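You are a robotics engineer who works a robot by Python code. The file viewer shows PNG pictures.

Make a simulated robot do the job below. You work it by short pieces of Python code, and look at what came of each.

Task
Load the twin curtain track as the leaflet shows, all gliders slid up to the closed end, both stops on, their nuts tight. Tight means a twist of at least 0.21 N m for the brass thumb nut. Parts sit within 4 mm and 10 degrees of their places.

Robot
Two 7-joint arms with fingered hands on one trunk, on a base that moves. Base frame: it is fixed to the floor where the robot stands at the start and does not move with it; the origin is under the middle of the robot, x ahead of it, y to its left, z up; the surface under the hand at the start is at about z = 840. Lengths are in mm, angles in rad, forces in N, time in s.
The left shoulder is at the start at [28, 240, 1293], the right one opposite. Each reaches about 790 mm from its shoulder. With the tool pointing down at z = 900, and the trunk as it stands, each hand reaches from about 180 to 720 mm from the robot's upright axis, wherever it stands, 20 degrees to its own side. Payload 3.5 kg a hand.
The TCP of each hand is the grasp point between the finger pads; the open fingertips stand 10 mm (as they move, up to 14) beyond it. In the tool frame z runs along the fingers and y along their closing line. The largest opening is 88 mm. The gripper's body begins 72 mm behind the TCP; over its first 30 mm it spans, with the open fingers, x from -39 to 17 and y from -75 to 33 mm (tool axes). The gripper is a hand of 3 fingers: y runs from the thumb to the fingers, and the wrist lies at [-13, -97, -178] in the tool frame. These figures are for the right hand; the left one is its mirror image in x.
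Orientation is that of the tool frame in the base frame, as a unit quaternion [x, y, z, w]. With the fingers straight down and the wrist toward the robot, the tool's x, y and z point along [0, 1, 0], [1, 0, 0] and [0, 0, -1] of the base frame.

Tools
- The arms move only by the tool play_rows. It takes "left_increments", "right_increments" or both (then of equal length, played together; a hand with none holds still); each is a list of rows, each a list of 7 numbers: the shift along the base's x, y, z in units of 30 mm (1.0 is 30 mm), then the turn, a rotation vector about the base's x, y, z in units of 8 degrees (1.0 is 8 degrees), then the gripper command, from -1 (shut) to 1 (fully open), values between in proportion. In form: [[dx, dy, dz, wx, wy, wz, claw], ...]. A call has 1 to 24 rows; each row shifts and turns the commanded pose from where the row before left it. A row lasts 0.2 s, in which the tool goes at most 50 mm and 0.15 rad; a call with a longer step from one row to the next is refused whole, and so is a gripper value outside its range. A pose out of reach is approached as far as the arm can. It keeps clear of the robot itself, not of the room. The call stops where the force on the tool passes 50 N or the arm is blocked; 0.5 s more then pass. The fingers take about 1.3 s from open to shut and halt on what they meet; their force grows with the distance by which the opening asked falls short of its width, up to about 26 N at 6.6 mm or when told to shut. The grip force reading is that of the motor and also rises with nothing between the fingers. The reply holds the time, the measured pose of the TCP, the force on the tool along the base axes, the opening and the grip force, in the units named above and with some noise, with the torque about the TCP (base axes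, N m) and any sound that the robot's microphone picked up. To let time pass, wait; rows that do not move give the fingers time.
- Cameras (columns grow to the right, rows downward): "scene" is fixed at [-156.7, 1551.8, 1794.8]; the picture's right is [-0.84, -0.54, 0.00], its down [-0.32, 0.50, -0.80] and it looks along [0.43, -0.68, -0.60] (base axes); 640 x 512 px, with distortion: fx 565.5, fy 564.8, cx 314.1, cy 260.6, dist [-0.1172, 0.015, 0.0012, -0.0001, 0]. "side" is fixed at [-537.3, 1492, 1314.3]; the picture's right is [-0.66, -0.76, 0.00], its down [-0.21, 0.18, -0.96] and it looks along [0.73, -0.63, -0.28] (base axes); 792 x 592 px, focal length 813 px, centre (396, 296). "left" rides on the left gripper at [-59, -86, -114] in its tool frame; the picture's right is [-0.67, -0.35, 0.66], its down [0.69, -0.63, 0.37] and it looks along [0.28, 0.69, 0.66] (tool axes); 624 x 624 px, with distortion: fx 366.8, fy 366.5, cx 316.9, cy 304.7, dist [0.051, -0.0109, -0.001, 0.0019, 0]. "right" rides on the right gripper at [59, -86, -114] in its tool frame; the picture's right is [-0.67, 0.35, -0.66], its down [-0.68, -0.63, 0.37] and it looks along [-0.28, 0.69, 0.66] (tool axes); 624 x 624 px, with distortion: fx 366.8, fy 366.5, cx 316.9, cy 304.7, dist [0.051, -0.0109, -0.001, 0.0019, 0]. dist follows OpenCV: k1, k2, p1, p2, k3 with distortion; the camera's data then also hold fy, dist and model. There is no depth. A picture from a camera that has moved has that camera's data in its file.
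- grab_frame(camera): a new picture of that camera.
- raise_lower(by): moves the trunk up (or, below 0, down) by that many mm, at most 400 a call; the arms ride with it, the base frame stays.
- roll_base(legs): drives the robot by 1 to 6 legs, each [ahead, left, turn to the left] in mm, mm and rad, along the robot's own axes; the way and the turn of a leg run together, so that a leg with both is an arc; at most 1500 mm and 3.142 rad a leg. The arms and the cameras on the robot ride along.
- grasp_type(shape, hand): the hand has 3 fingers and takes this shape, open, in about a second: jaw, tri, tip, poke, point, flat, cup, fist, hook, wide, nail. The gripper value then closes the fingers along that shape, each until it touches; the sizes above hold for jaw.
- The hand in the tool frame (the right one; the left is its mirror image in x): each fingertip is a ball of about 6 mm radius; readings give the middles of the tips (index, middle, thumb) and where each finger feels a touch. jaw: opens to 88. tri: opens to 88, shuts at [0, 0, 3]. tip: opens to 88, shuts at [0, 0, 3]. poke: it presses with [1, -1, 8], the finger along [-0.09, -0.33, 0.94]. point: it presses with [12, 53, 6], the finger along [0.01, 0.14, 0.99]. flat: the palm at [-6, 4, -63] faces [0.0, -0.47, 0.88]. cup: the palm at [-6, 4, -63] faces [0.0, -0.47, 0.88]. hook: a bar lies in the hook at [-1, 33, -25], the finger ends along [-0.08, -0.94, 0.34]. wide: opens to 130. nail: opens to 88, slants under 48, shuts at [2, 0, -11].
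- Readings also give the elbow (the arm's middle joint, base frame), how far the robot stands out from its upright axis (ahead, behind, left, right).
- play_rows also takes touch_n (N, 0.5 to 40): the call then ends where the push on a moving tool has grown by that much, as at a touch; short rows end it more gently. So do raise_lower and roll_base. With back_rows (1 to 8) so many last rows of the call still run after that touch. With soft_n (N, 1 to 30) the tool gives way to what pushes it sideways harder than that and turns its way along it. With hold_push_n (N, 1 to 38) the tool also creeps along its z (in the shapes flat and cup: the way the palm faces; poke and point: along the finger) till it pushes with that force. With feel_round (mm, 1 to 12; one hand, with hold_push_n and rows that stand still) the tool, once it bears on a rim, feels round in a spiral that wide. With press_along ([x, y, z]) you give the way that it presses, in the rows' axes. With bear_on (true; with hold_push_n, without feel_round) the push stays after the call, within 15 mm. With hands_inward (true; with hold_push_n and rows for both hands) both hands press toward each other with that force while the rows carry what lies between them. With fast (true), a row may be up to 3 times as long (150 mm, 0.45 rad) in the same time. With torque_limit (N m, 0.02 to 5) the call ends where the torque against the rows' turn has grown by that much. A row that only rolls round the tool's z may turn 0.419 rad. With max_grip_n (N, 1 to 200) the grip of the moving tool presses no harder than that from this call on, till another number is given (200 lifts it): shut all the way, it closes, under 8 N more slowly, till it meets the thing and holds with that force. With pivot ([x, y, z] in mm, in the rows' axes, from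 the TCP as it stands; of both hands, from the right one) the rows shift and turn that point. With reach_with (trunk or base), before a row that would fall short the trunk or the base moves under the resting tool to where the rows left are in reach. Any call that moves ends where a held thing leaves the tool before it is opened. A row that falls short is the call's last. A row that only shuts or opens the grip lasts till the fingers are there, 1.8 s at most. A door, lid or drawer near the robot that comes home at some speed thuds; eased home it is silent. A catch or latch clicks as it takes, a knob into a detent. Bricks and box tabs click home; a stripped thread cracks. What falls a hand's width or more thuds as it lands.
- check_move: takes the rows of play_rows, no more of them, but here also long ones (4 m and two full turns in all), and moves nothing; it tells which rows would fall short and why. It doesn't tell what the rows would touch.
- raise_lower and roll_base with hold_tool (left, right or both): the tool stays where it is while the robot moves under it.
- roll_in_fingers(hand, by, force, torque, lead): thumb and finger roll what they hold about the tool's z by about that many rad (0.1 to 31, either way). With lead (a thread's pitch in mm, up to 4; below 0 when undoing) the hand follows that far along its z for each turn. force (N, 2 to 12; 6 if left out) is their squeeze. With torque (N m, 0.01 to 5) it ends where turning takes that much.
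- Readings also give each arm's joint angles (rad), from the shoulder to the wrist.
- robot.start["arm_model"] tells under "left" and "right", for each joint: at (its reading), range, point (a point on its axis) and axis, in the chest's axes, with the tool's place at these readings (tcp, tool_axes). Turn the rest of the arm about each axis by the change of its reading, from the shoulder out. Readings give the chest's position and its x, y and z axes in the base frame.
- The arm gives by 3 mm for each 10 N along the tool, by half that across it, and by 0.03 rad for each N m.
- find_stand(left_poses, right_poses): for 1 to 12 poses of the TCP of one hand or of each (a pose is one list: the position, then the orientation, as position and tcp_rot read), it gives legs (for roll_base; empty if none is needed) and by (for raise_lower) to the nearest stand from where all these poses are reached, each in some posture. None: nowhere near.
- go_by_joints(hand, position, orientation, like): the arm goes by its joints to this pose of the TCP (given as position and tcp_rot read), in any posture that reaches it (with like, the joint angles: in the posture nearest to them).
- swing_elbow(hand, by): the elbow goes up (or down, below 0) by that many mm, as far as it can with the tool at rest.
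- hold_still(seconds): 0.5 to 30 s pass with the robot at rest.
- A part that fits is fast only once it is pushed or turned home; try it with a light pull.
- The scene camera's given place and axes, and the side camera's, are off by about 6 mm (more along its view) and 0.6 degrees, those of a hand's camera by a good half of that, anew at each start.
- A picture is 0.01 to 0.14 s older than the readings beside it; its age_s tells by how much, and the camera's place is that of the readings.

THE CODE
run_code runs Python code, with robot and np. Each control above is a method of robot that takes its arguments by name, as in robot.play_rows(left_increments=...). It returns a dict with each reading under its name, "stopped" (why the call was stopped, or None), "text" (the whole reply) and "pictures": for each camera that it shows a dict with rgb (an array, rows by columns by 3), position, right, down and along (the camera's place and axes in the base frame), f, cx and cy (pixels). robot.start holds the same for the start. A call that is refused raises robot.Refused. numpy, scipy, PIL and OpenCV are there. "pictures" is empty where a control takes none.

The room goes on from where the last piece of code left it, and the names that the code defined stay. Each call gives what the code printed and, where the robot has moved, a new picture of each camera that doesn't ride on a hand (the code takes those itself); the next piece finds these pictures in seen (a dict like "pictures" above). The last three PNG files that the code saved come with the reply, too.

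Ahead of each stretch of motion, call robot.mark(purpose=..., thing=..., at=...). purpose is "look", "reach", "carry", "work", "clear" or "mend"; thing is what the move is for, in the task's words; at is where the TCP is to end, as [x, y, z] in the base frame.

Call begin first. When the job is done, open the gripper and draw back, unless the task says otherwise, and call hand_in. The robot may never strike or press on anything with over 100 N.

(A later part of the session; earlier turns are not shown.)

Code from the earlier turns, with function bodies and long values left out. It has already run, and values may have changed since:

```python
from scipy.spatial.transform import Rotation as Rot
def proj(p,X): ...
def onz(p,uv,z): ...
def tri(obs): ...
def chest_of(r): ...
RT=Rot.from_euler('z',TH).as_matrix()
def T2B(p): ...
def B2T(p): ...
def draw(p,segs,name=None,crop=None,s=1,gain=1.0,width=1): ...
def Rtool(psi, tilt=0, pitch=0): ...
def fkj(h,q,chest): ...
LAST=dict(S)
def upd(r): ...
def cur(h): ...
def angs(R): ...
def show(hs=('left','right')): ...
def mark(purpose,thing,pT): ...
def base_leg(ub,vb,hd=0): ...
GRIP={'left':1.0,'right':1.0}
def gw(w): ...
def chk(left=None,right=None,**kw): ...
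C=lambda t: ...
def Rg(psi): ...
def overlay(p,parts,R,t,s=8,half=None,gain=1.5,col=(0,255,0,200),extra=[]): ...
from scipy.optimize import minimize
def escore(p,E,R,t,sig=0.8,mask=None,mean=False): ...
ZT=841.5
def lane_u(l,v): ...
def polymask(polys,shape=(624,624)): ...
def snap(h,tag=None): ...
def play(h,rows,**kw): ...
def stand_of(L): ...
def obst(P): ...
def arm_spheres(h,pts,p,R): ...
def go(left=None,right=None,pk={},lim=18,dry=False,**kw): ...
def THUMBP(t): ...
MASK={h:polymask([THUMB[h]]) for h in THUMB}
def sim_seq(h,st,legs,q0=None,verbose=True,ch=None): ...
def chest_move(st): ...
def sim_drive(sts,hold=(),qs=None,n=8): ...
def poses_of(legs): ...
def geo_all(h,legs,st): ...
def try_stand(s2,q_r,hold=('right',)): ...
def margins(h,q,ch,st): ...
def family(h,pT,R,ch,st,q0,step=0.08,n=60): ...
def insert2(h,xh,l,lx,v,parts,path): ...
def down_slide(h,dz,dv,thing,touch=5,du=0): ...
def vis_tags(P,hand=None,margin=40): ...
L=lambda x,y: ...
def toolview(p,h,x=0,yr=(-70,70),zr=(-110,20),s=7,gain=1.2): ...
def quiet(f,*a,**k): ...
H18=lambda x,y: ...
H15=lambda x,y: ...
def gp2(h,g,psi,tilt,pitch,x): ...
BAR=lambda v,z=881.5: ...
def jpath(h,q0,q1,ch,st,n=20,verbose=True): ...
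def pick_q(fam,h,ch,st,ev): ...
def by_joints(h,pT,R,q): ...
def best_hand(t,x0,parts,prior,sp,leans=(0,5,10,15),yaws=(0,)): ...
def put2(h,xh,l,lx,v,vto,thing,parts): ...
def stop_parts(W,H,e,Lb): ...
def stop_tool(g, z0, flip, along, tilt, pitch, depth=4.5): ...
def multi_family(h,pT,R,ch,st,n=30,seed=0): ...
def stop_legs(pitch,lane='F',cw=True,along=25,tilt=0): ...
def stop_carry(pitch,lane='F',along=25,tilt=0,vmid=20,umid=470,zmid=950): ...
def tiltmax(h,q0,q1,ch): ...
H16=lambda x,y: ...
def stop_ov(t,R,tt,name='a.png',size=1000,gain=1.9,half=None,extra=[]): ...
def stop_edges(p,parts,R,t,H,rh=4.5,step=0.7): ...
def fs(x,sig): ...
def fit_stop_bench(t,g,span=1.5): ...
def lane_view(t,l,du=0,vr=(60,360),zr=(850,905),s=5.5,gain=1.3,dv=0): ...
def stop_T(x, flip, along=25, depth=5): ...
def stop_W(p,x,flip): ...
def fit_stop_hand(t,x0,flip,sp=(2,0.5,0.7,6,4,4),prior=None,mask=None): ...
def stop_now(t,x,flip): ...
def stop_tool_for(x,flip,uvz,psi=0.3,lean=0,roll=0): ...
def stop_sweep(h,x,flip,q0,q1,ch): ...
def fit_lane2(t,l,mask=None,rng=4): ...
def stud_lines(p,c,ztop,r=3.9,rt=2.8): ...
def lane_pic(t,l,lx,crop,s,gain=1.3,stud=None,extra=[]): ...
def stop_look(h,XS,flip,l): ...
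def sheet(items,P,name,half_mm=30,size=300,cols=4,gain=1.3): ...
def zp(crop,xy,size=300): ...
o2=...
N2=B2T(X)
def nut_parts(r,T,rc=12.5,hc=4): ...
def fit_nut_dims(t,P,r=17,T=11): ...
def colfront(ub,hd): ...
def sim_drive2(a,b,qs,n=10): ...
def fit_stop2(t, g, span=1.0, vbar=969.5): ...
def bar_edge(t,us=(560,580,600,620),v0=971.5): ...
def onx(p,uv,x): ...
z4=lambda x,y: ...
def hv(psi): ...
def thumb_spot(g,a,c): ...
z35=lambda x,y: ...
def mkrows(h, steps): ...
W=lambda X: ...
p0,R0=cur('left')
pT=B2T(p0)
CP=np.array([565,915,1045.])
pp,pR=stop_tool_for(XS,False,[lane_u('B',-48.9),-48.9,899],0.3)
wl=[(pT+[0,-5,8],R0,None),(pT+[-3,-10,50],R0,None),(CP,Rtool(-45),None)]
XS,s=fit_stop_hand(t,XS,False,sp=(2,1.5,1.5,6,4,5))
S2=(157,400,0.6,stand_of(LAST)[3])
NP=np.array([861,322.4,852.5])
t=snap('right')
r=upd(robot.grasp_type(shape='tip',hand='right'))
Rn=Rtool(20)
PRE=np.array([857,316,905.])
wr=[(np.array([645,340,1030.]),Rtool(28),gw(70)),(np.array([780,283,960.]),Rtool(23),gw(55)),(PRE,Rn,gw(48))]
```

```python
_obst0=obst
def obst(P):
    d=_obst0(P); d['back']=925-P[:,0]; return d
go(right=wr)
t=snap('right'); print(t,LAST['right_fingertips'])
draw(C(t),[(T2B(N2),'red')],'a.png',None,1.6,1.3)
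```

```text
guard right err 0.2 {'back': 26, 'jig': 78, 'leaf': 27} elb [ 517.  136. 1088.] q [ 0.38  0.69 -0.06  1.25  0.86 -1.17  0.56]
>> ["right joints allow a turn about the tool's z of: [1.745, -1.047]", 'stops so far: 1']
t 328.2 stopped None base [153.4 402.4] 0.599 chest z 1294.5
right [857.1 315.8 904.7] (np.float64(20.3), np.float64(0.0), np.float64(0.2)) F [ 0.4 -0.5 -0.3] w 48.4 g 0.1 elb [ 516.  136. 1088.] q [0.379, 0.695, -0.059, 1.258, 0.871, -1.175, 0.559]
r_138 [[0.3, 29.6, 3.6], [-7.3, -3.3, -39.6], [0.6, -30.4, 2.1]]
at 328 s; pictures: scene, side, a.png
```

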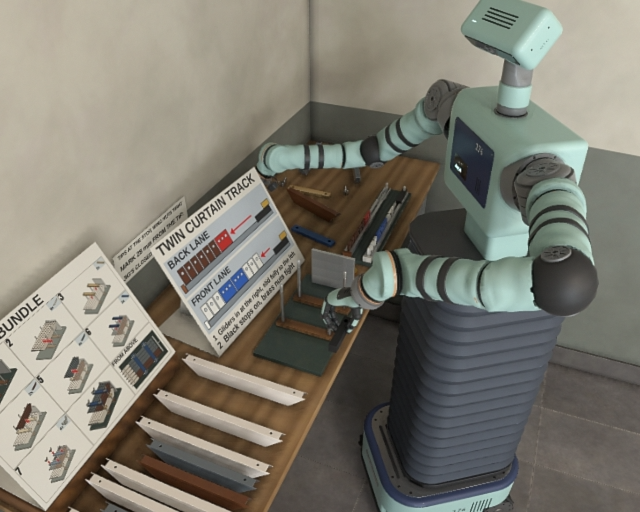

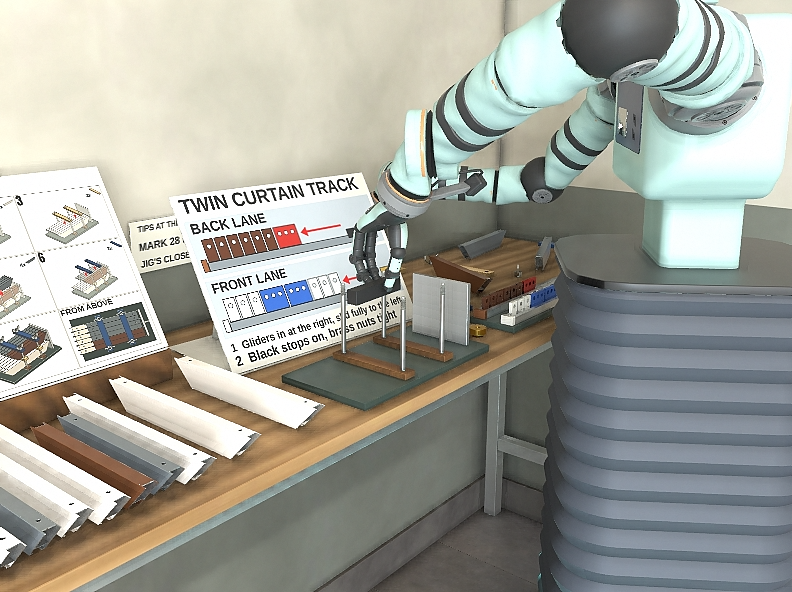

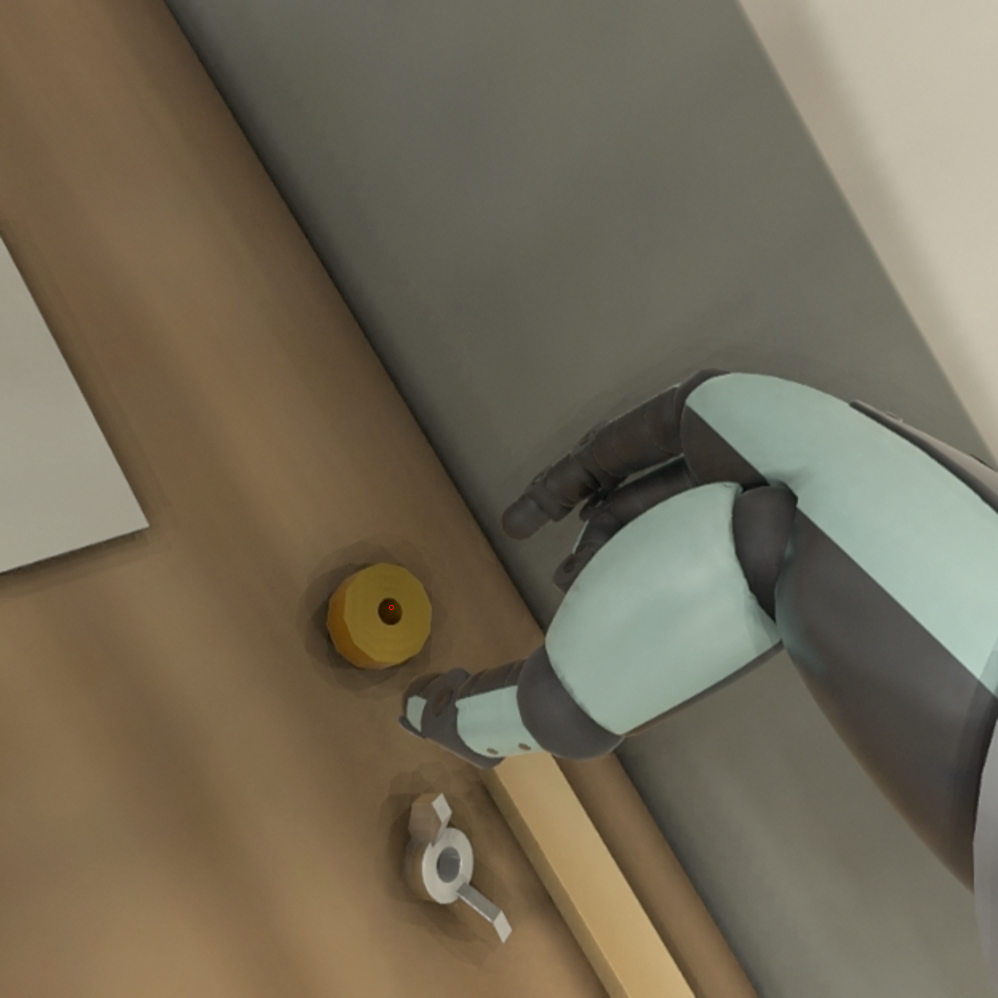

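```python
NPART=nut_parts(16.1,10,10,5)
def fit_nut(t,P,freez=False,mask=None,span=2):
    p=C(t); m=MASK[p['hand']]&polymask([THUMBP(t)]) if mask is None else mask
    def f(x,sig):
        R=Rg(x[2]); tt=T2B([x[0],x[1],x[3] if freez else P[2]]); E=stop_edges(p,NPART[:1],R,tt,0,4.0,0.7); return -escore(p,E,R,tt,sig,m,True)
    x=min([np.array([P[0]+a,P[1]+b,c,P[2]]) for a in np.linspace(-span,span,5) for b in np.linspace(-span,span,5) for c in (0,10,20)],key=lambda x:f(x,1.5))
    for sig in (1.2,0.7):
        x=minimize(f,x,args=(sig,),method='Nelder-Mead',options=dict(initial_simplex=np.vstack([x,x+np.diag([.5,.5,4,.7])]),xatol=0.02,fatol=1e-3,maxfev=400)).x
    if not freez: x[3]=P[2]
    return x,-f(x,0.7)
x,s=fit_nut(t,[861,322.4,856.5]); print(x.round(2),s); xz,s=fit_nut(t,[861,322.4,856.5],True); print(xz.round(2),s)
print(fit_nut_dims(t,[x[0],x[1],856.5],16,10))
overlay(C(t),NPART,Rg(x[2]),T2B([x[0],x[1],x[3]]),800,gain=1.8).save('a.png')
print([B2T(onz(C(t),np.array(q)/1.6,ZT)).round(1) for q in ((163,0),(400,392),(530,615),(755,995))])
print(B2T(tri([(C(k),zp(c,xy)) for k,c,xy in o2]+[(C(t),proj(C(t),T2B([x[0],x[1],856.5])))]*3)[0]).round(2))
```

```text
[859.74 321.58   3.82 856.5 ] 5.3204310297421715
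[859.96 321.54   4.17 856.16] 5.32127258787889
(array([859.68313097, 321.60841192,   4.87762189,  16.09493703,
         9.0996992 ,   4.20067384]), np.float64(5.432361320204392))
[array([926.1, 567. , 841.5]), array([927.7, 391.3, 841.5]), array([926.3, 283.5, 841.5]), array([926.1, 100.7, 841.5])]
[859.66 321.96 857.06]
at 328 s; pictures: a.png
```

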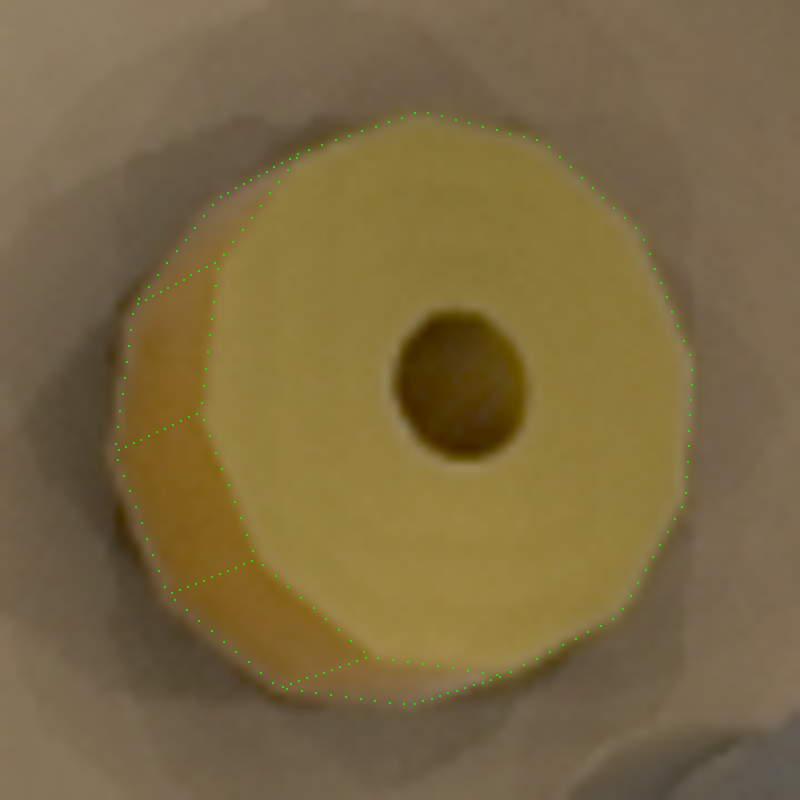

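```python
Rn=Rtool(19.3); NP=np.array([x[0],x[1],855.0])-RT.T@Rn@np.array([0.4,-0.4,0]); print(NP.round(1))
mark('reach','brass thumb nut (by the back wall)',NP)
go(right=[(NP+[0,0,22],Rn,gw(44)),(NP,Rn,gw(44))],pk=dict(vmax=14,blend=6))
t=snap('right'); p=C(t); W=lambda X:p['tcp']+np.array(X,float)@p['R'].T
xz,s=fit_nut(t,[x[0],x[1],856.5],True); print(t,xz.round(2),round(s,2),'nut top in tool',(p['R'].T@(T2B([xz[0],xz[1],xz[3]])-p['tcp'])).round(2),p['tips'].tolist())
overlay(C(t),NPART,Rg(xz[2]),T2B([xz[0],xz[1],xz[3]]),900,half=100,gain=1.8,extra=[(W(q),'red') for q in p['tips']]).save('a.png')
```

```text
[860.2 321.3 855. ]
 guard right err 0.1 {'back': 23, 'leaf': 30, 'bench': 45} elb [ 517.  157. 1083.] q [ 0.42  0.63 -0.11  1.05  0.78 -0.98  0.48]
>> ["right joints allow a turn about the tool's z of: [1.396, -0.873]", 'stops so far: 1']
t 329.6 stopped None base [153.4 402.4] 0.599 chest z 1294.5
right [861.  320.7 853.9] (np.float64(19.2), np.float64(0.1), np.float64(0.3)) F [0.  0.  0.3] w 43.3 g 0.1 elb [ 515.  156. 1079.] q [0.417, 0.634, -0.103, 1.066, 0.785, -0.991, 0.482]
r_139 [861.89 321.27   4.18 853.34] 5.17 nut top in tool [-0.22  1.1   0.76] [[-0.1, 28.0, 3.8], [-6.6, -3.0, -40.4], [-0.1, -27.4, 2.1]]
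at 330 s; pictures: scene, side, a.png
```

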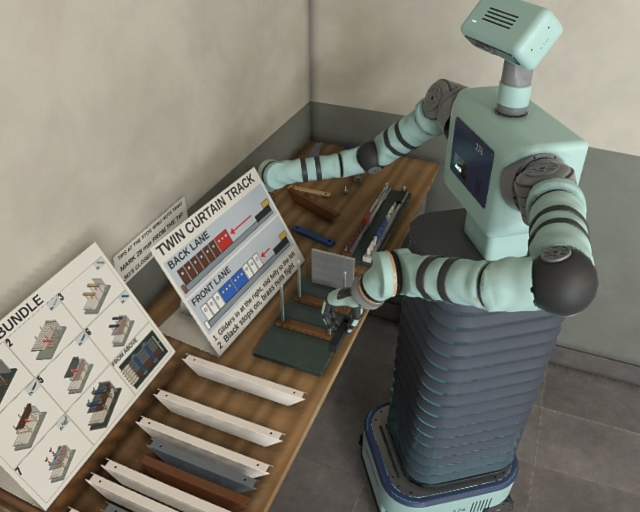

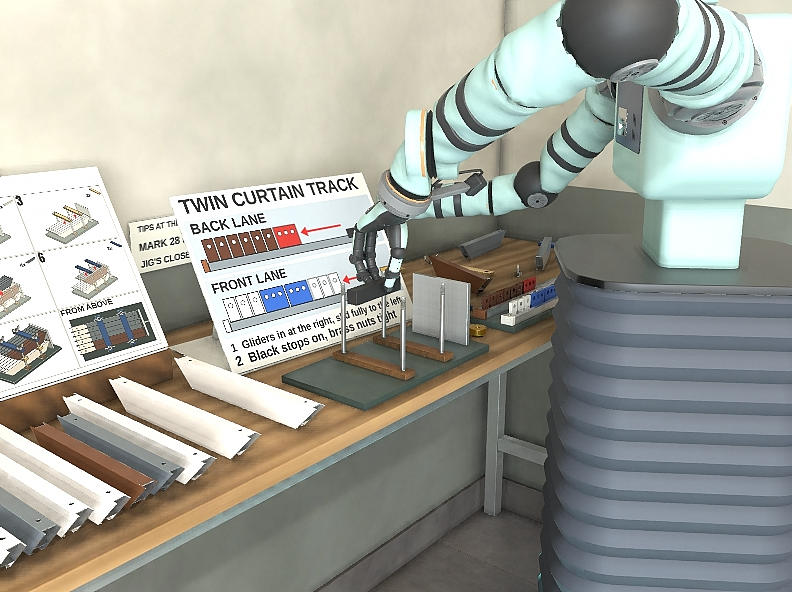

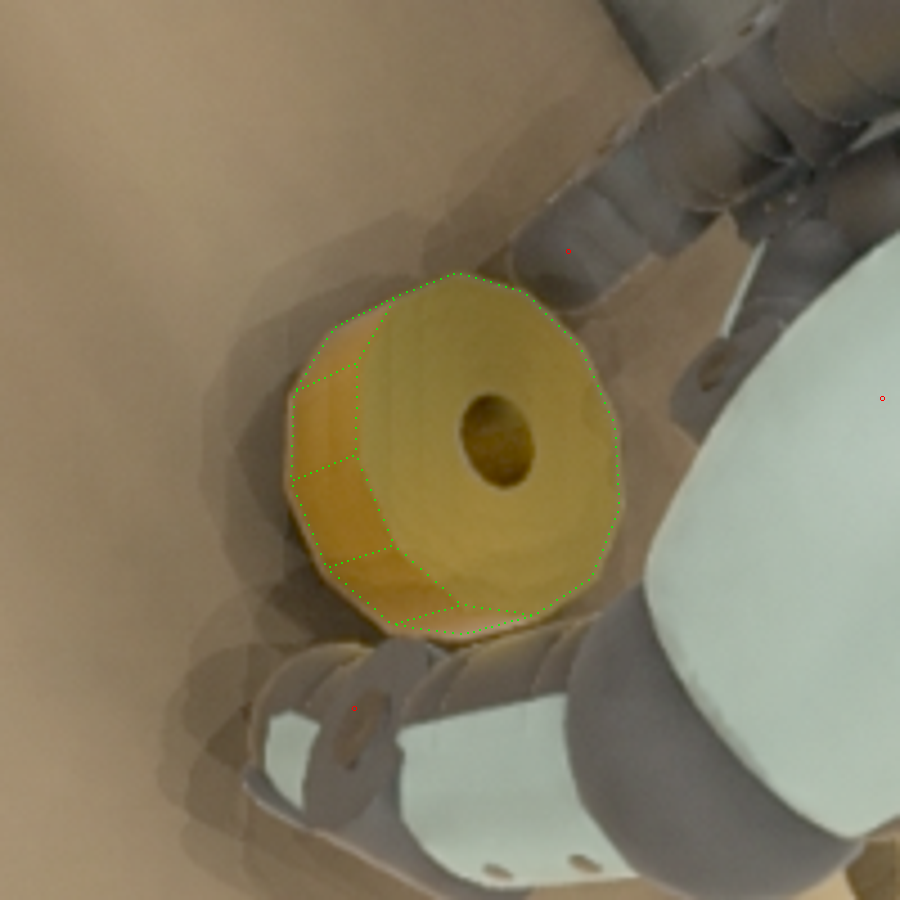

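```python
r=play('right',[[0,0,-1.5/30,0,0,0,gw(38)],[0,0,0,0,0,0,-1],[0,0,0,0,0,0,-1]],max_grip_n=10); print(LAST['right_fingertips'],r.get('right_touch'))
def nut_T(x): return Rot.from_rotvec(np.radians([x[3],x[4],0])).as_matrix()@np.diag([1,-1,-1.])@Rot.from_euler('z',x[5],degrees=True).as_matrix(),np.array(x[:3],float)
def nut_W(p,x): Rl,tl_=nut_T(x); return p['R']@Rl,p['tcp']+p['R']@tl_
def fit_nut_hand(t,x0,sp=(2,1,2,6,6,1e3),r=16.0,T=10):
    p=C(t); m=MASK[p['hand']]&polymask([THUMBP(t)]); parts=nut_parts(r,T)[:1]; x0=np.array(x0,float); sp=np.array(sp,float)
    def f(x,sig):
        R,tt=nut_W(p,x); return -escore(p,stop_edges(p,parts,R,tt,0,4.05,0.7),R,tt,sig,m,True)+0.006*(((x-x0)/sp)**2).sum()
    c=sorted([x0+[a,b,z,0,e,k] for a in (-1,0,1) for b in (-1,0,1) for z in (-1.5,0,1.5) for e in (-4,0,4) for k in (-10,0,10)],key=lambda x:f(x,1.6)); res=[]
    for x in c[:3]:
        for sig in (1.2,0.7):
            x=minimize(f,x,args=(sig,),method='Nelder-Mead',options=dict(initial_simplex=np.vstack([x,x+np.diag([.5,.5,.5,2,2,3])]),xatol=0.03,fatol=5e-4,maxfev=500)).x
        res.append((x,-f(x,0.7)))
    return max(res,key=lambda r:r[1])
def nut_ov(t,x,name='a.png',half=100,size=900,gain=1.8,extra=[]):
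    p=C(t); R,tt=nut_W(p,x); circ=[(tt+np.array([[4.05*np.cos(a),4.05*np.sin(a),0] for a in np.linspace(0,2*np.pi,24)])@R.T,(255,0,0,255))]
    im=overlay(p,nut_parts(16.0,10,10,5),R,tt,size,half=half,gain=gain,extra=circ+[(p['tcp']+p['R']@q,'red') for q in p['tips']]+extra)
    if name: im.save(name)
    return im
t=snap('right'); XN,s=fit_nut_hand(t,[0,0,-2,0,0,15]); print(t,XN.round(2),round(s,2)); nut_ov(t,XN)
```

```text
>> ['stops so far: 1']
t 331.3 stopped None base [153.4 402.4] 0.599 chest z 1294.5
right [861.5 319.9 853.2] (np.float64(19.2), np.float64(0.1), np.float64(0.3)) F [0.4 0.6 0.4] w 23.9 g 10.5 elb [ 517.  154. 1086.] q [0.415, 0.632, -0.103, 1.066, 0.784, -0.99, 0.48]
[[-1.2, 16.0, 3.3], [-7.1, -3.3, -45.3], [0.0, -20.4, 2.7]] [[-0.1, 13.0, 2.4], None, [0.6, -16.4, 1.7]]
r_140 [-0.3  -1.3  -0.59  0.09 -0.02 12.82] 5.25
at 331 s; pictures: scene, side, a.png
```

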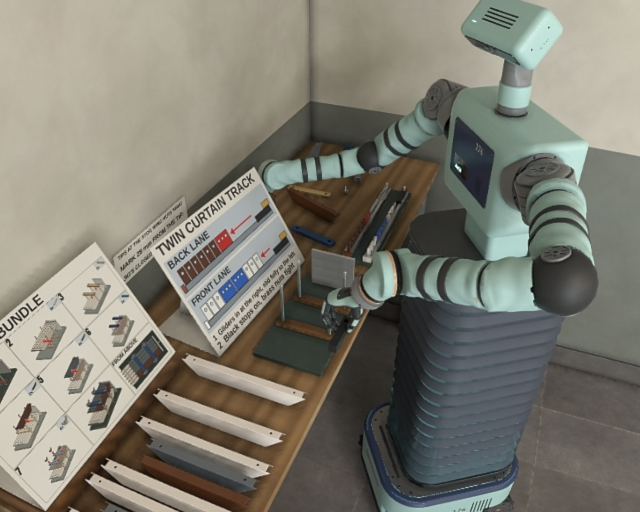

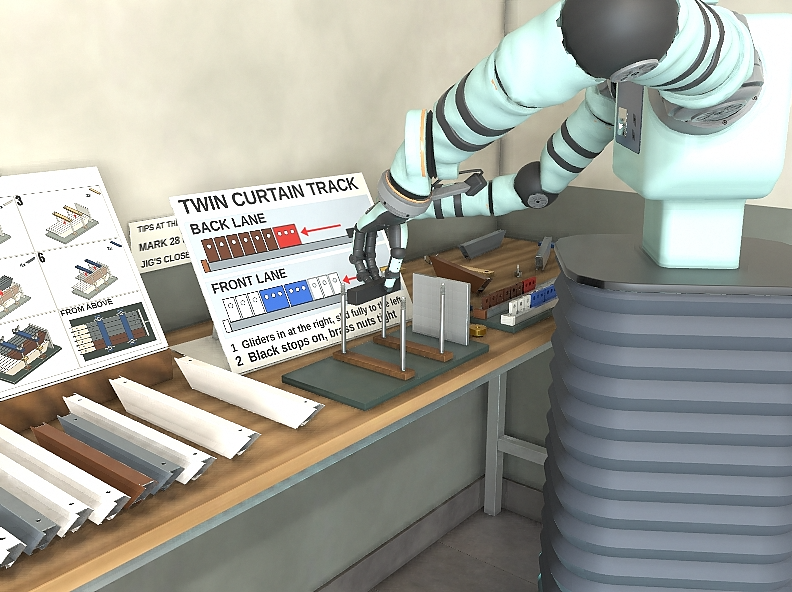

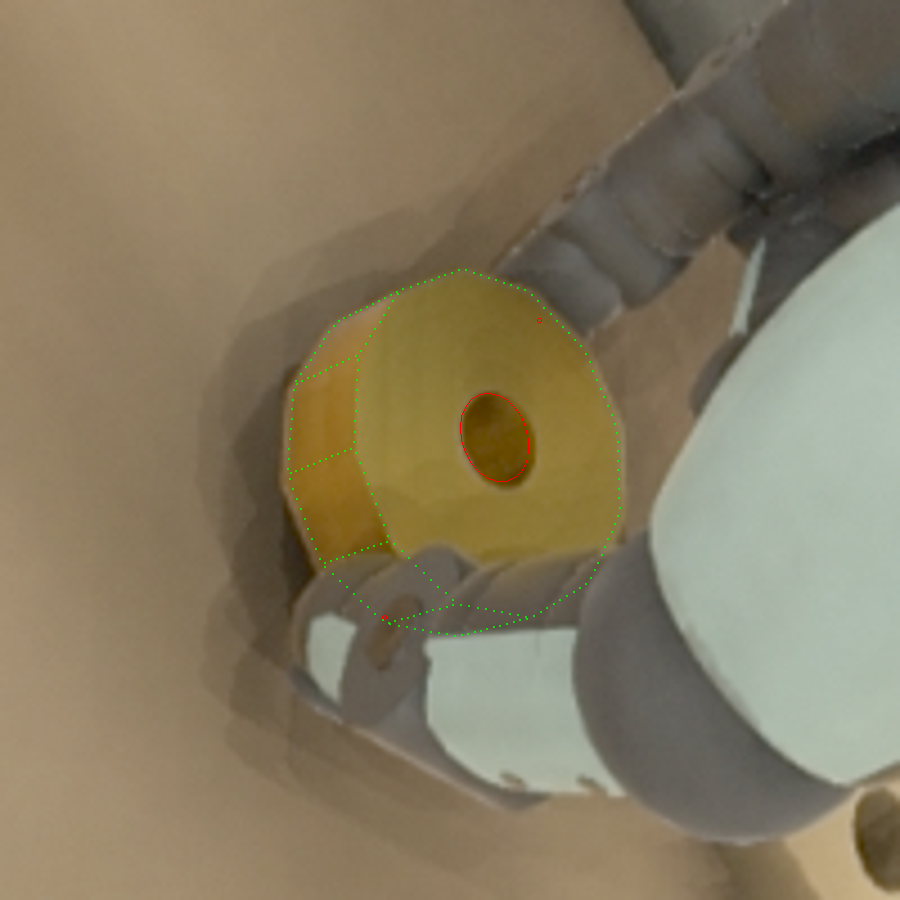

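```python
st=stand_of(LAST); p0,R0=cur('right'); pT=B2T(p0); qL=np.array(LAST['left_joint angles'])
def apart(qL,qR,ch):
    o=[]
    for h,q in (('left',qL),('right',qR)):
        p,R,pts,_=fkj(h,q,ch); o.append(arm_spheres(h,B2T(pts),p,R))
    A,B=o; return (np.linalg.norm(A[0][:,None]-B[0][None],axis=2)-A[1][:,None]-B[1][None]).min()
pp,pR=stop_tool_for(XS,False,[lane_u('B',-48.9),-48.9,899],0.3)
for WP,ps in [((670,335,1010),15),((660,360,1020),10),((680,320,980),10)]:
    wr=[(pT+[0,0,16],R0),(pT+[-12,-8,50],R0),(np.array([770,285,975.]),Rtool(20)),(np.array(WP,float),Rtool(ps))]
    E,W_,qR=quiet(sim_seq,'right',st,[('up',wr)],None,ch=chest_of(LAST)); print('==',WP,ps,E,W_,qR.round(2))
    for HS in [(100,170,-0.1,st[3]),(110,185,-0.12,st[3]),(90,160,-0.12,st[3])]:
        print(HS); sim_drive2(st,HS,{'left':qL,'right':qR}); c=chest_move(HS)
        E,W_,q=quiet(sim_seq,'left',HS,[('pre',[(pp+[0,30,50],pR),(pp,pR)])],qL,ch=c); a1=apart(q,qR,c)
        E2,W2,q2=quiet(sim_seq,'left',HS,[('dn',[(pp-[0,0,42],pR)])],q,ch=c); print('   left',round(E,1),round(E2,1),W_,q2.round(2),'apart',int(a1),int(apart(q2,qR,c)))
        E,W_,q3=quiet(sim_seq,'right',HS,[('nut',[(np.array([520,-60,950.]),Rtool(0)),(np.array([520,-49,888.]),Rtool(0))])],qR,ch=c); print('   right',round(E,1),W_,q3.round(2))
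```

```text
== (670, 335, 1010) 15 0.011608497565451098 {'back': 38, 'leaf': 25, 'bench': 96} [ 0.06  0.68 -0.02  2.24  1.   -1.99  1.35]
(100, 170, -0.1, 4.2000000000000455)
 drive left {'jig': 85} tcp [ 522.  345. 1049.] -45.3 elb [ 327.  646. 1346.]
 drive right {'wall': 42, 'leaf': 43} tcp [ 452. -214. 1010.] -25.0 elb [ 114. -265. 1061.]
   left 0.0 0.0 {} [ 1.21 -0.16 -1.62  0.94  0.91 -1.38  2.07] apart 56 74
   right 0.0 {'wall': 54, 'bench': 77} [ 0.25  0.48 -0.53  1.85  0.6  -1.45  1.02]
(110, 185, -0.12, 4.2000000000000455)
 drive left {'jig': 85} tcp [ 536.  351. 1049.] -46.4 elb [ 347.  656. 1346.]
 drive right {'wall': 57, 'leaf': 43} tcp [ 454. -206. 1010.] -26.2 elb [ 115. -251. 1061.]
   left 0.0 0.0 {} [ 1.21 -0.19 -1.62  0.9   0.93 -1.39  2.09] apart 47 66
   right 0.0 {'wall': 70, 'bench': 77} [ 0.23  0.49 -0.51  1.87  0.62 -1.44  0.98]
(90, 160, -0.12, 4.2000000000000455)
 drive left {'jig': 85} tcp [ 516.  326. 1049.] -46.4 elb [ 327.  631. 1346.]
 drive right {'wall': 32, 'leaf': 43} tcp [ 434. -231. 1010.] -26.2 elb [  95. -276. 1061.]
   left 0.0 0.0 {} [ 1.2  -0.1  -1.61  0.99  0.91 -1.38  2.07] apart 75 91
   right 0.0 {'wall': 45, 'bench': 77} [ 0.31  0.45 -0.56  1.79  0.6  -1.45  1.03]
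== (660, 360, 1020) 10 0.014523278639892744 {'back': 35, 'leaf': 26, 'bench': 92} [ 0.15  0.58 -0.08  2.26  1.   -2.21  1.54]
(100, 170, -0.1, 4.2000000000000455)
 drive left {'jig': 85} tcp [ 522.  345. 1049.] -45.3 elb [ 327.  646. 1346.]
 drive right {'wall': 65, 'leaf': 42} tcp [ 461. -188. 1020.] -30.0 elb [ 143. -242. 1048.]
   left 0.0 0.0 {} [ 1.21 -0.16 -1.62  0.94  0.91 -1.38  2.07] apart 30 56
   right 0.0 {'wall': 69, 'bench': 77} [ 0.27  0.5  -0.56  1.85  0.61 -1.45  1.05]
(110, 185, -0.12, 4.2000000000000455)
 drive left {'jig': 85} tcp [ 536.  351. 1049.] -46.4 elb [ 347.  656. 1346.]
 drive right {'wall': 80, 'leaf': 42} tcp [ 463. -181. 1020.] -31.2 elb [ 145. -228. 1048.]
   left 0.0 0.0 {} [ 1.21 -0.19 -1.62  0.9   0.93 -1.39  2.09] apart 23 49
   right 0.0 {'wall': 81, 'bench': 77} [ 0.24  0.52 -0.54  1.87  0.62 -1.43  1.01]
(90, 160, -0.12, 4.2000000000000455)
 drive left {'jig': 85} tcp [ 516.  326. 1049.] -46.4 elb [ 327.  631. 1346.]
 drive right {'wall': 55, 'leaf': 42} tcp [ 443. -206. 1020.] -31.2 elb [ 125. -253. 1048.]
   left 0.0 0.0 {} [ 1.2  -0.1  -1.61  0.99  0.91 -1.38  2.07] apart 47 69
   right 0.0 {'wall': 59, 'bench': 77} [ 0.33  0.47 -0.59  1.79  0.61 -1.44  1.06]
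== (680, 320, 980) 10 0.00791342733885791 {'back': 36, 'leaf': 26, 'bench': 93} [ 0.01  0.63 -0.02  2.17  0.87 -1.89  1.32]
(100, 170, -0.1, 4.2000000000000455)
 drive left {'jig': 85} tcp [ 522.  345. 1049.] -45.3 elb [ 327.  646. 1346.]
 drive right {'wall': 54, 'leaf': 45} tcp [ 450. -232.  980.] -30.0 elb [ 100. -254. 1051.]
   left 0.0 0.0 {} [ 1.21 -0.16 -1.62  0.94  0.91 -1.38  2.07] apart 44 72
   right 0.0 {'wall': 63, 'bench': 77} [ 0.24  0.46 -0.51  1.85  0.6  -1.46  1.  ]
(110, 185, -0.12, 4.2000000000000455)
 drive left {'jig': 85} tcp [ 536.  351. 1049.] -46.4 elb [ 347.  656. 1346.]
 drive right {'wall': 69, 'leaf': 45} tcp [ 452. -224.  980.] -31.2 elb [ 101. -239. 1051.]
   left 0.0 0.0 {} [ 1.21 -0.19 -1.62  0.9   0.93 -1.39  2.09] apart 38 63
   right 0.0 {'wall': 76, 'bench': 77} [ 0.22  0.48 -0.5   1.86  0.61 -1.44  0.96]
(90, 160, -0.12, 4.2000000000000455)
 drive left {'jig': 85} tcp [ 516.  326. 1049.] -46.4 elb [ 327.  631. 1346.]
 drive right {'wall': 44, 'leaf': 45} tcp [ 432. -249.  980.] -31.2 elb [  81. -264. 1051.]
   left 0.0 0.0 {} [ 1.2  -0.1  -1.61  0.99  0.91 -1.38  2.07] apart 59 90
   right 0.0 {'wall': 54, 'bench': 77} [ 0.3   0.43 -0.55  1.79  0.59 -1.45  1.01]
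at 331 s; pictures: none, as the robot has not moved
```

```python
WP=np.array([675,325,1000.])
mark('carry','brass thumb nut (back lane)',[520.5,-48.9,888])
wr=[(pT+[0,0,18],R0,None),(pT+[-12,-9,52],R0,None),(np.array([770,283,970.]),Rtool(20),None),(WP,Rtool(12),None)]
go(right=wr,pk=dict(blend=10,vmax=30))
t=snap('right'); XN,s=fit_nut_hand(t,[0,-1.7,-1.5,0,0,13]); print(t,XN.round(2),round(s,2),LAST['right_fingertips'],LAST['right_touch']); nut_ov(t,XN)
```

```text
guard right err 0.2 {'back': 24, 'leaf': 26, 'bench': 59} elb [ 436.   77. 1057.] q [ 0.04  0.66 -0.01  2.22  0.95 -1.96  1.35]
>> ["right joints allow a turn about the tool's z of: [1.571, -5.236]", 'stops so far: 1']
t 334.3 stopped None base [153.4 402.4] 0.599 chest z 1291.7
right [674.8 324.2 997.7] (np.float64(11.9), np.float64(-0.3), np.float64(0.1)) F [-0.4 -0.5 -0.8] w 23.9 g 10.8 elb [ 435.   77. 1054.] q [0.033, 0.644, 0.005, 2.225, 0.949, -1.977, 1.34]
r_141 [ 0.24 -2.59 -1.98  0.07  1.95 11.68] 5.4 [[-1.2, 16.0, 3.3], [-6.6, -2.0, -48.7], [0.0, -20.4, 2.7]] [[0.4, 13.8, 2.5], None, [1.6, -17.3, 1.6]]
at 334 s; pictures: scene, side, a.png
```

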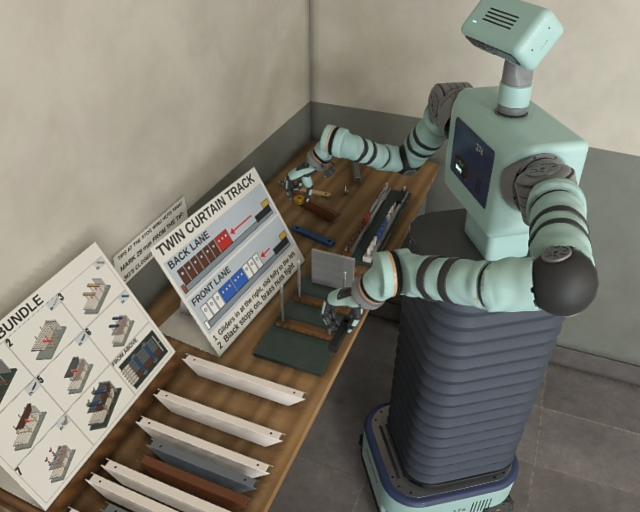

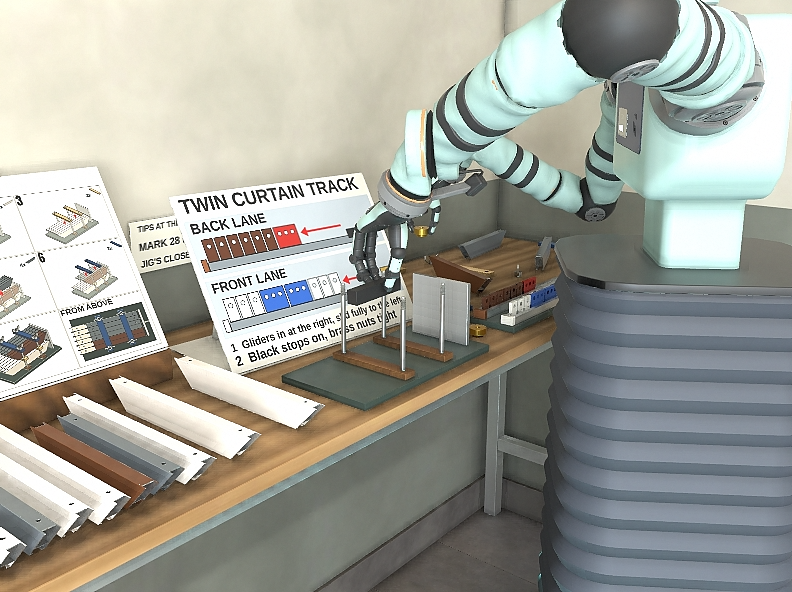

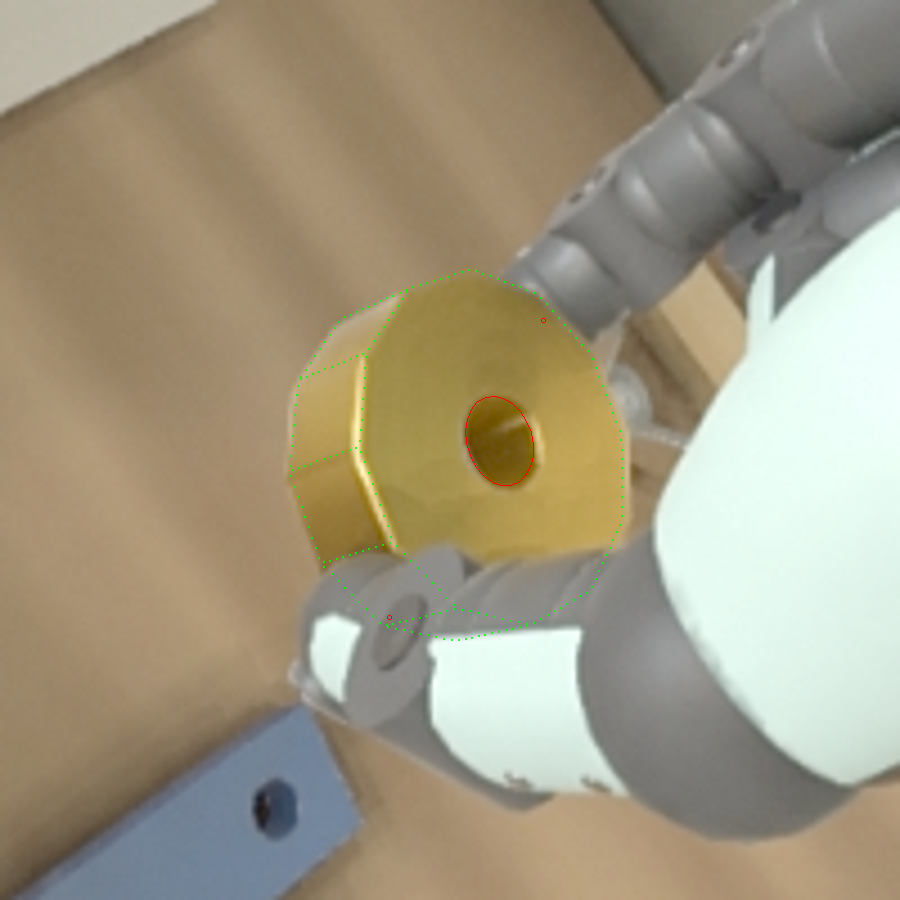

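```python
HS=(105,174,-0.1,stand_of(LAST)[3]); o=sim_drive([HS])
mark('carry','black stop (back lane)',pp-[0,0,41])
r=upd(robot.roll_base(legs=[base_leg(*HS[:3])])); print(r['stopped']); show(['left','right'])
t=snap('left'); t2=snap('right'); print(t,t2)
XS,s=fit_stop_hand(t,XS,False,sp=(2,1.5,1.5,6,4,5)); print(t,XS.round(2),s)
pp,pR=stop_tool_for(XS,False,[lane_u('B',-48.9),-48.9,899],0.3); print(pp.round(1),angs(pR))
wl=[(pp+[0,45,55],pR,None),(pp,pR,None)]
go(left=wl,dry=True); chk(left=wl)
draw(C(t),[],'a.png',None,1.4,1.2); draw(C(t2),[],'b.png',None,1.4,1.2)
```

```text
drive left err 0.0 {'jig': 82} tcp [ 527.  348. 1046.] -45.2 elb [ 333.  650. 1344.] [ 1.31  1.46 -1.6   2.21  1.24 -0.66  0.78]
 drive right err 0.0 {'wall': 54} tcp [ 452. -222.  998.] -28.1 elb [ 110. -253. 1051.] [ 0.03  0.64  0.    2.22  0.95 -1.98  1.34]
None
t 337.1 stopped None base [103.7 171. ] -0.107 chest z 1293.1
left [ 531.7  348.3 1046. ] (np.float64(-45.6), np.float64(0.0), np.float64(-0.2)) F [-0.5  0.3 -0.7] w 14.4 g 14.2 elb [ 333.  648. 1346.] q [1.307, 1.457, -1.597, 2.206, 1.239, -0.656, 0.784]
right [ 453.2 -223.9  999. ] (np.float64(-28.2), np.float64(-0.3), np.float64(-0.1)) F [ 0.7 -0.5 -1.6] w 24.2 g 10.2 elb [ 111. -254. 1053.] q [0.031, 0.646, 0.007, 2.227, 0.951, -1.976, 1.34]
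l_142 r_143
l_142 [ 7.93 -2.41  2.79  0.91 -1.04 -5.31] 4.651037305361629
[522.  -32.1 914.5] (np.float64(-5.0), np.float64(1.1), np.float64(-0.9))
 guard left err 0.2 {} elb [ 401.  256. 1187.] q [ 1.28 -0.12 -1.55  1.07  1.05 -1.55  2.16]
 arms apart 47
 rows 13
check 13 every row is in reach
left fingertips at the last pose, as now bent (base frame): [[531.0, 56.0, 912.0], [528.0, 69.0, 911.0], [507.0, 59.0, 911.0]]
at 337 s; pictures: scene, side, a.png, b.png
```

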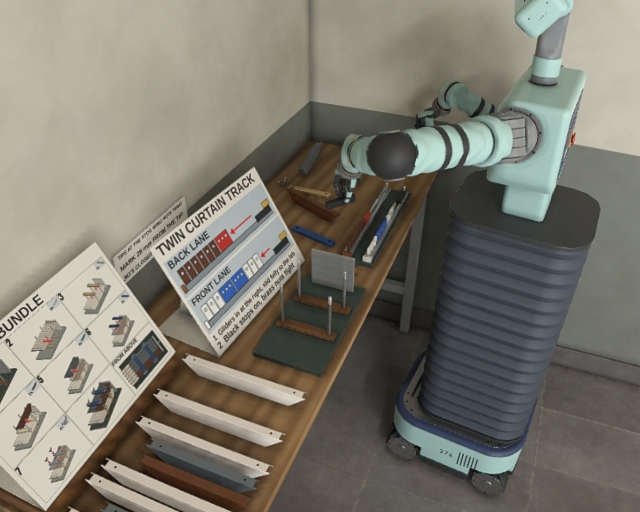

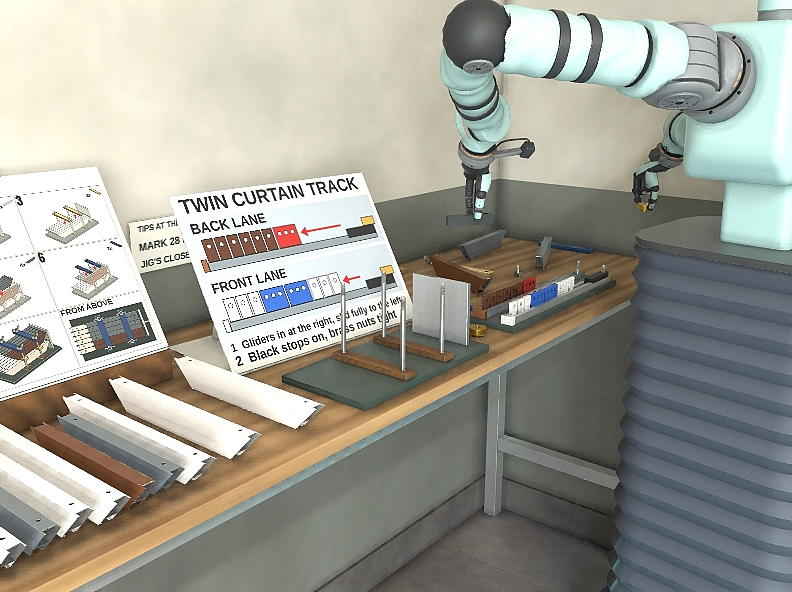

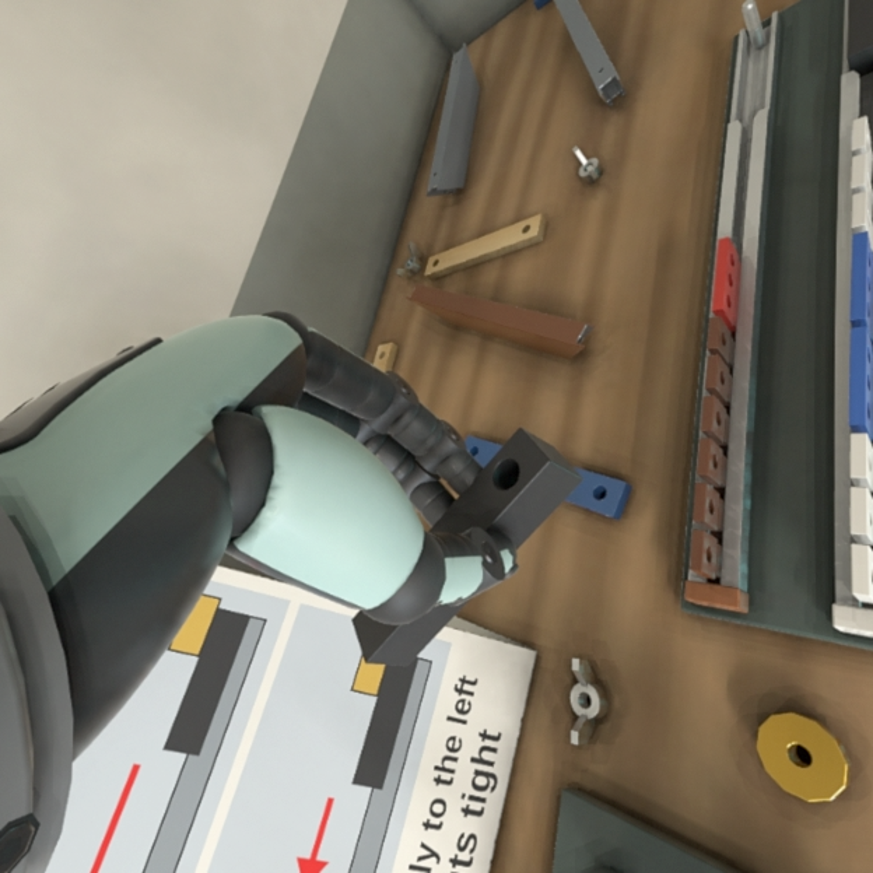

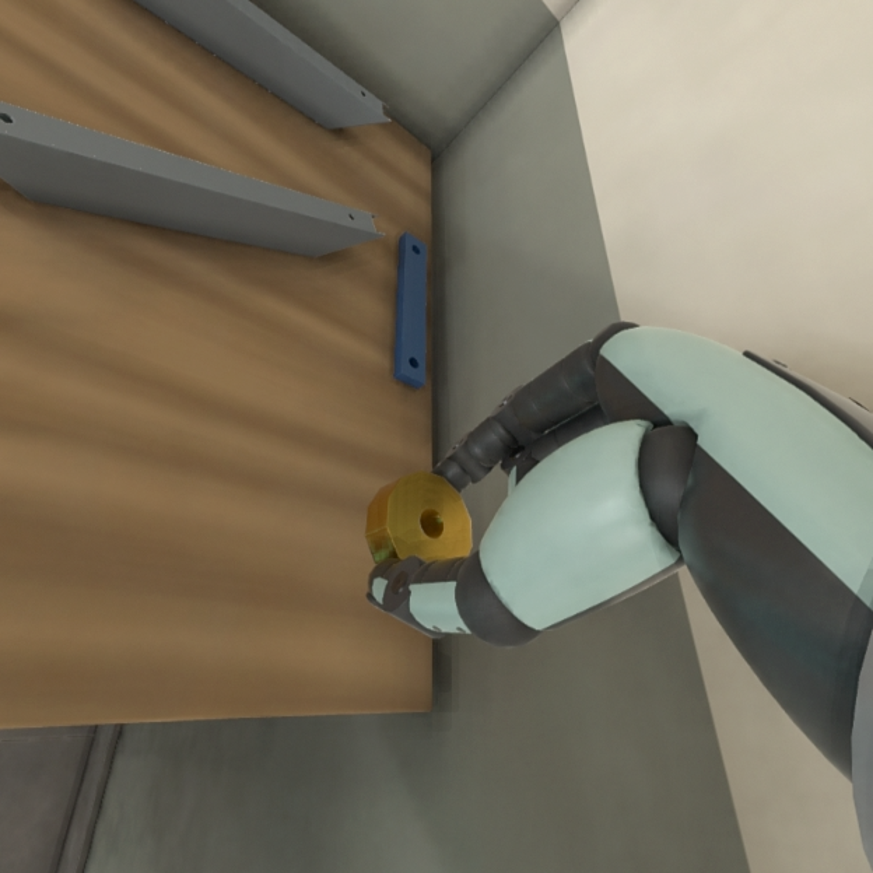

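```python
go(left=wl)
t,XS,lx=stop_look('left',XS,False,'B'); print(LAST['left_fingertips'])
```

```text
guard left err 0.2 {} elb [ 401.  256. 1187.] q [ 1.28 -0.12 -1.55  1.07  1.05 -1.55  2.16]
 arms apart 47
>> ["left joints allow a turn about the tool's z of: [1.047, -0.349]", 'stops so far: 1']
t 340.6 stopped None base [103.7 171. ] -0.107 chest z 1294.9
left [521.1 -31.6 913.5] (np.float64(-5.1), np.float64(1.3), np.float64(-0.9)) F [-0.3  0.1 -0.5] w 14.3 g 13.5 elb [ 402.  258. 1182.] q [1.265, -0.115, -1.536, 1.08, 1.028, -1.574, 2.161]
l_144 [ 7.9 -2.6  2.7 -0.3 -1.9 -5.2] 4.99 [520.8  -48.61 900.11] {'psi': 0.2, 'lean': -1.3, 'roll': 0.7} [ 0.6  -0.38  0.31 -0.16] 6.0 du -0.25 dv 0.67 over floor 41.6
[[-4.1, 11.3, 1.4], [9.3, 9.2, 3.2], [0.8, -13.4, 2.5]]
at 341 s; pictures: scene, side, a.png
```

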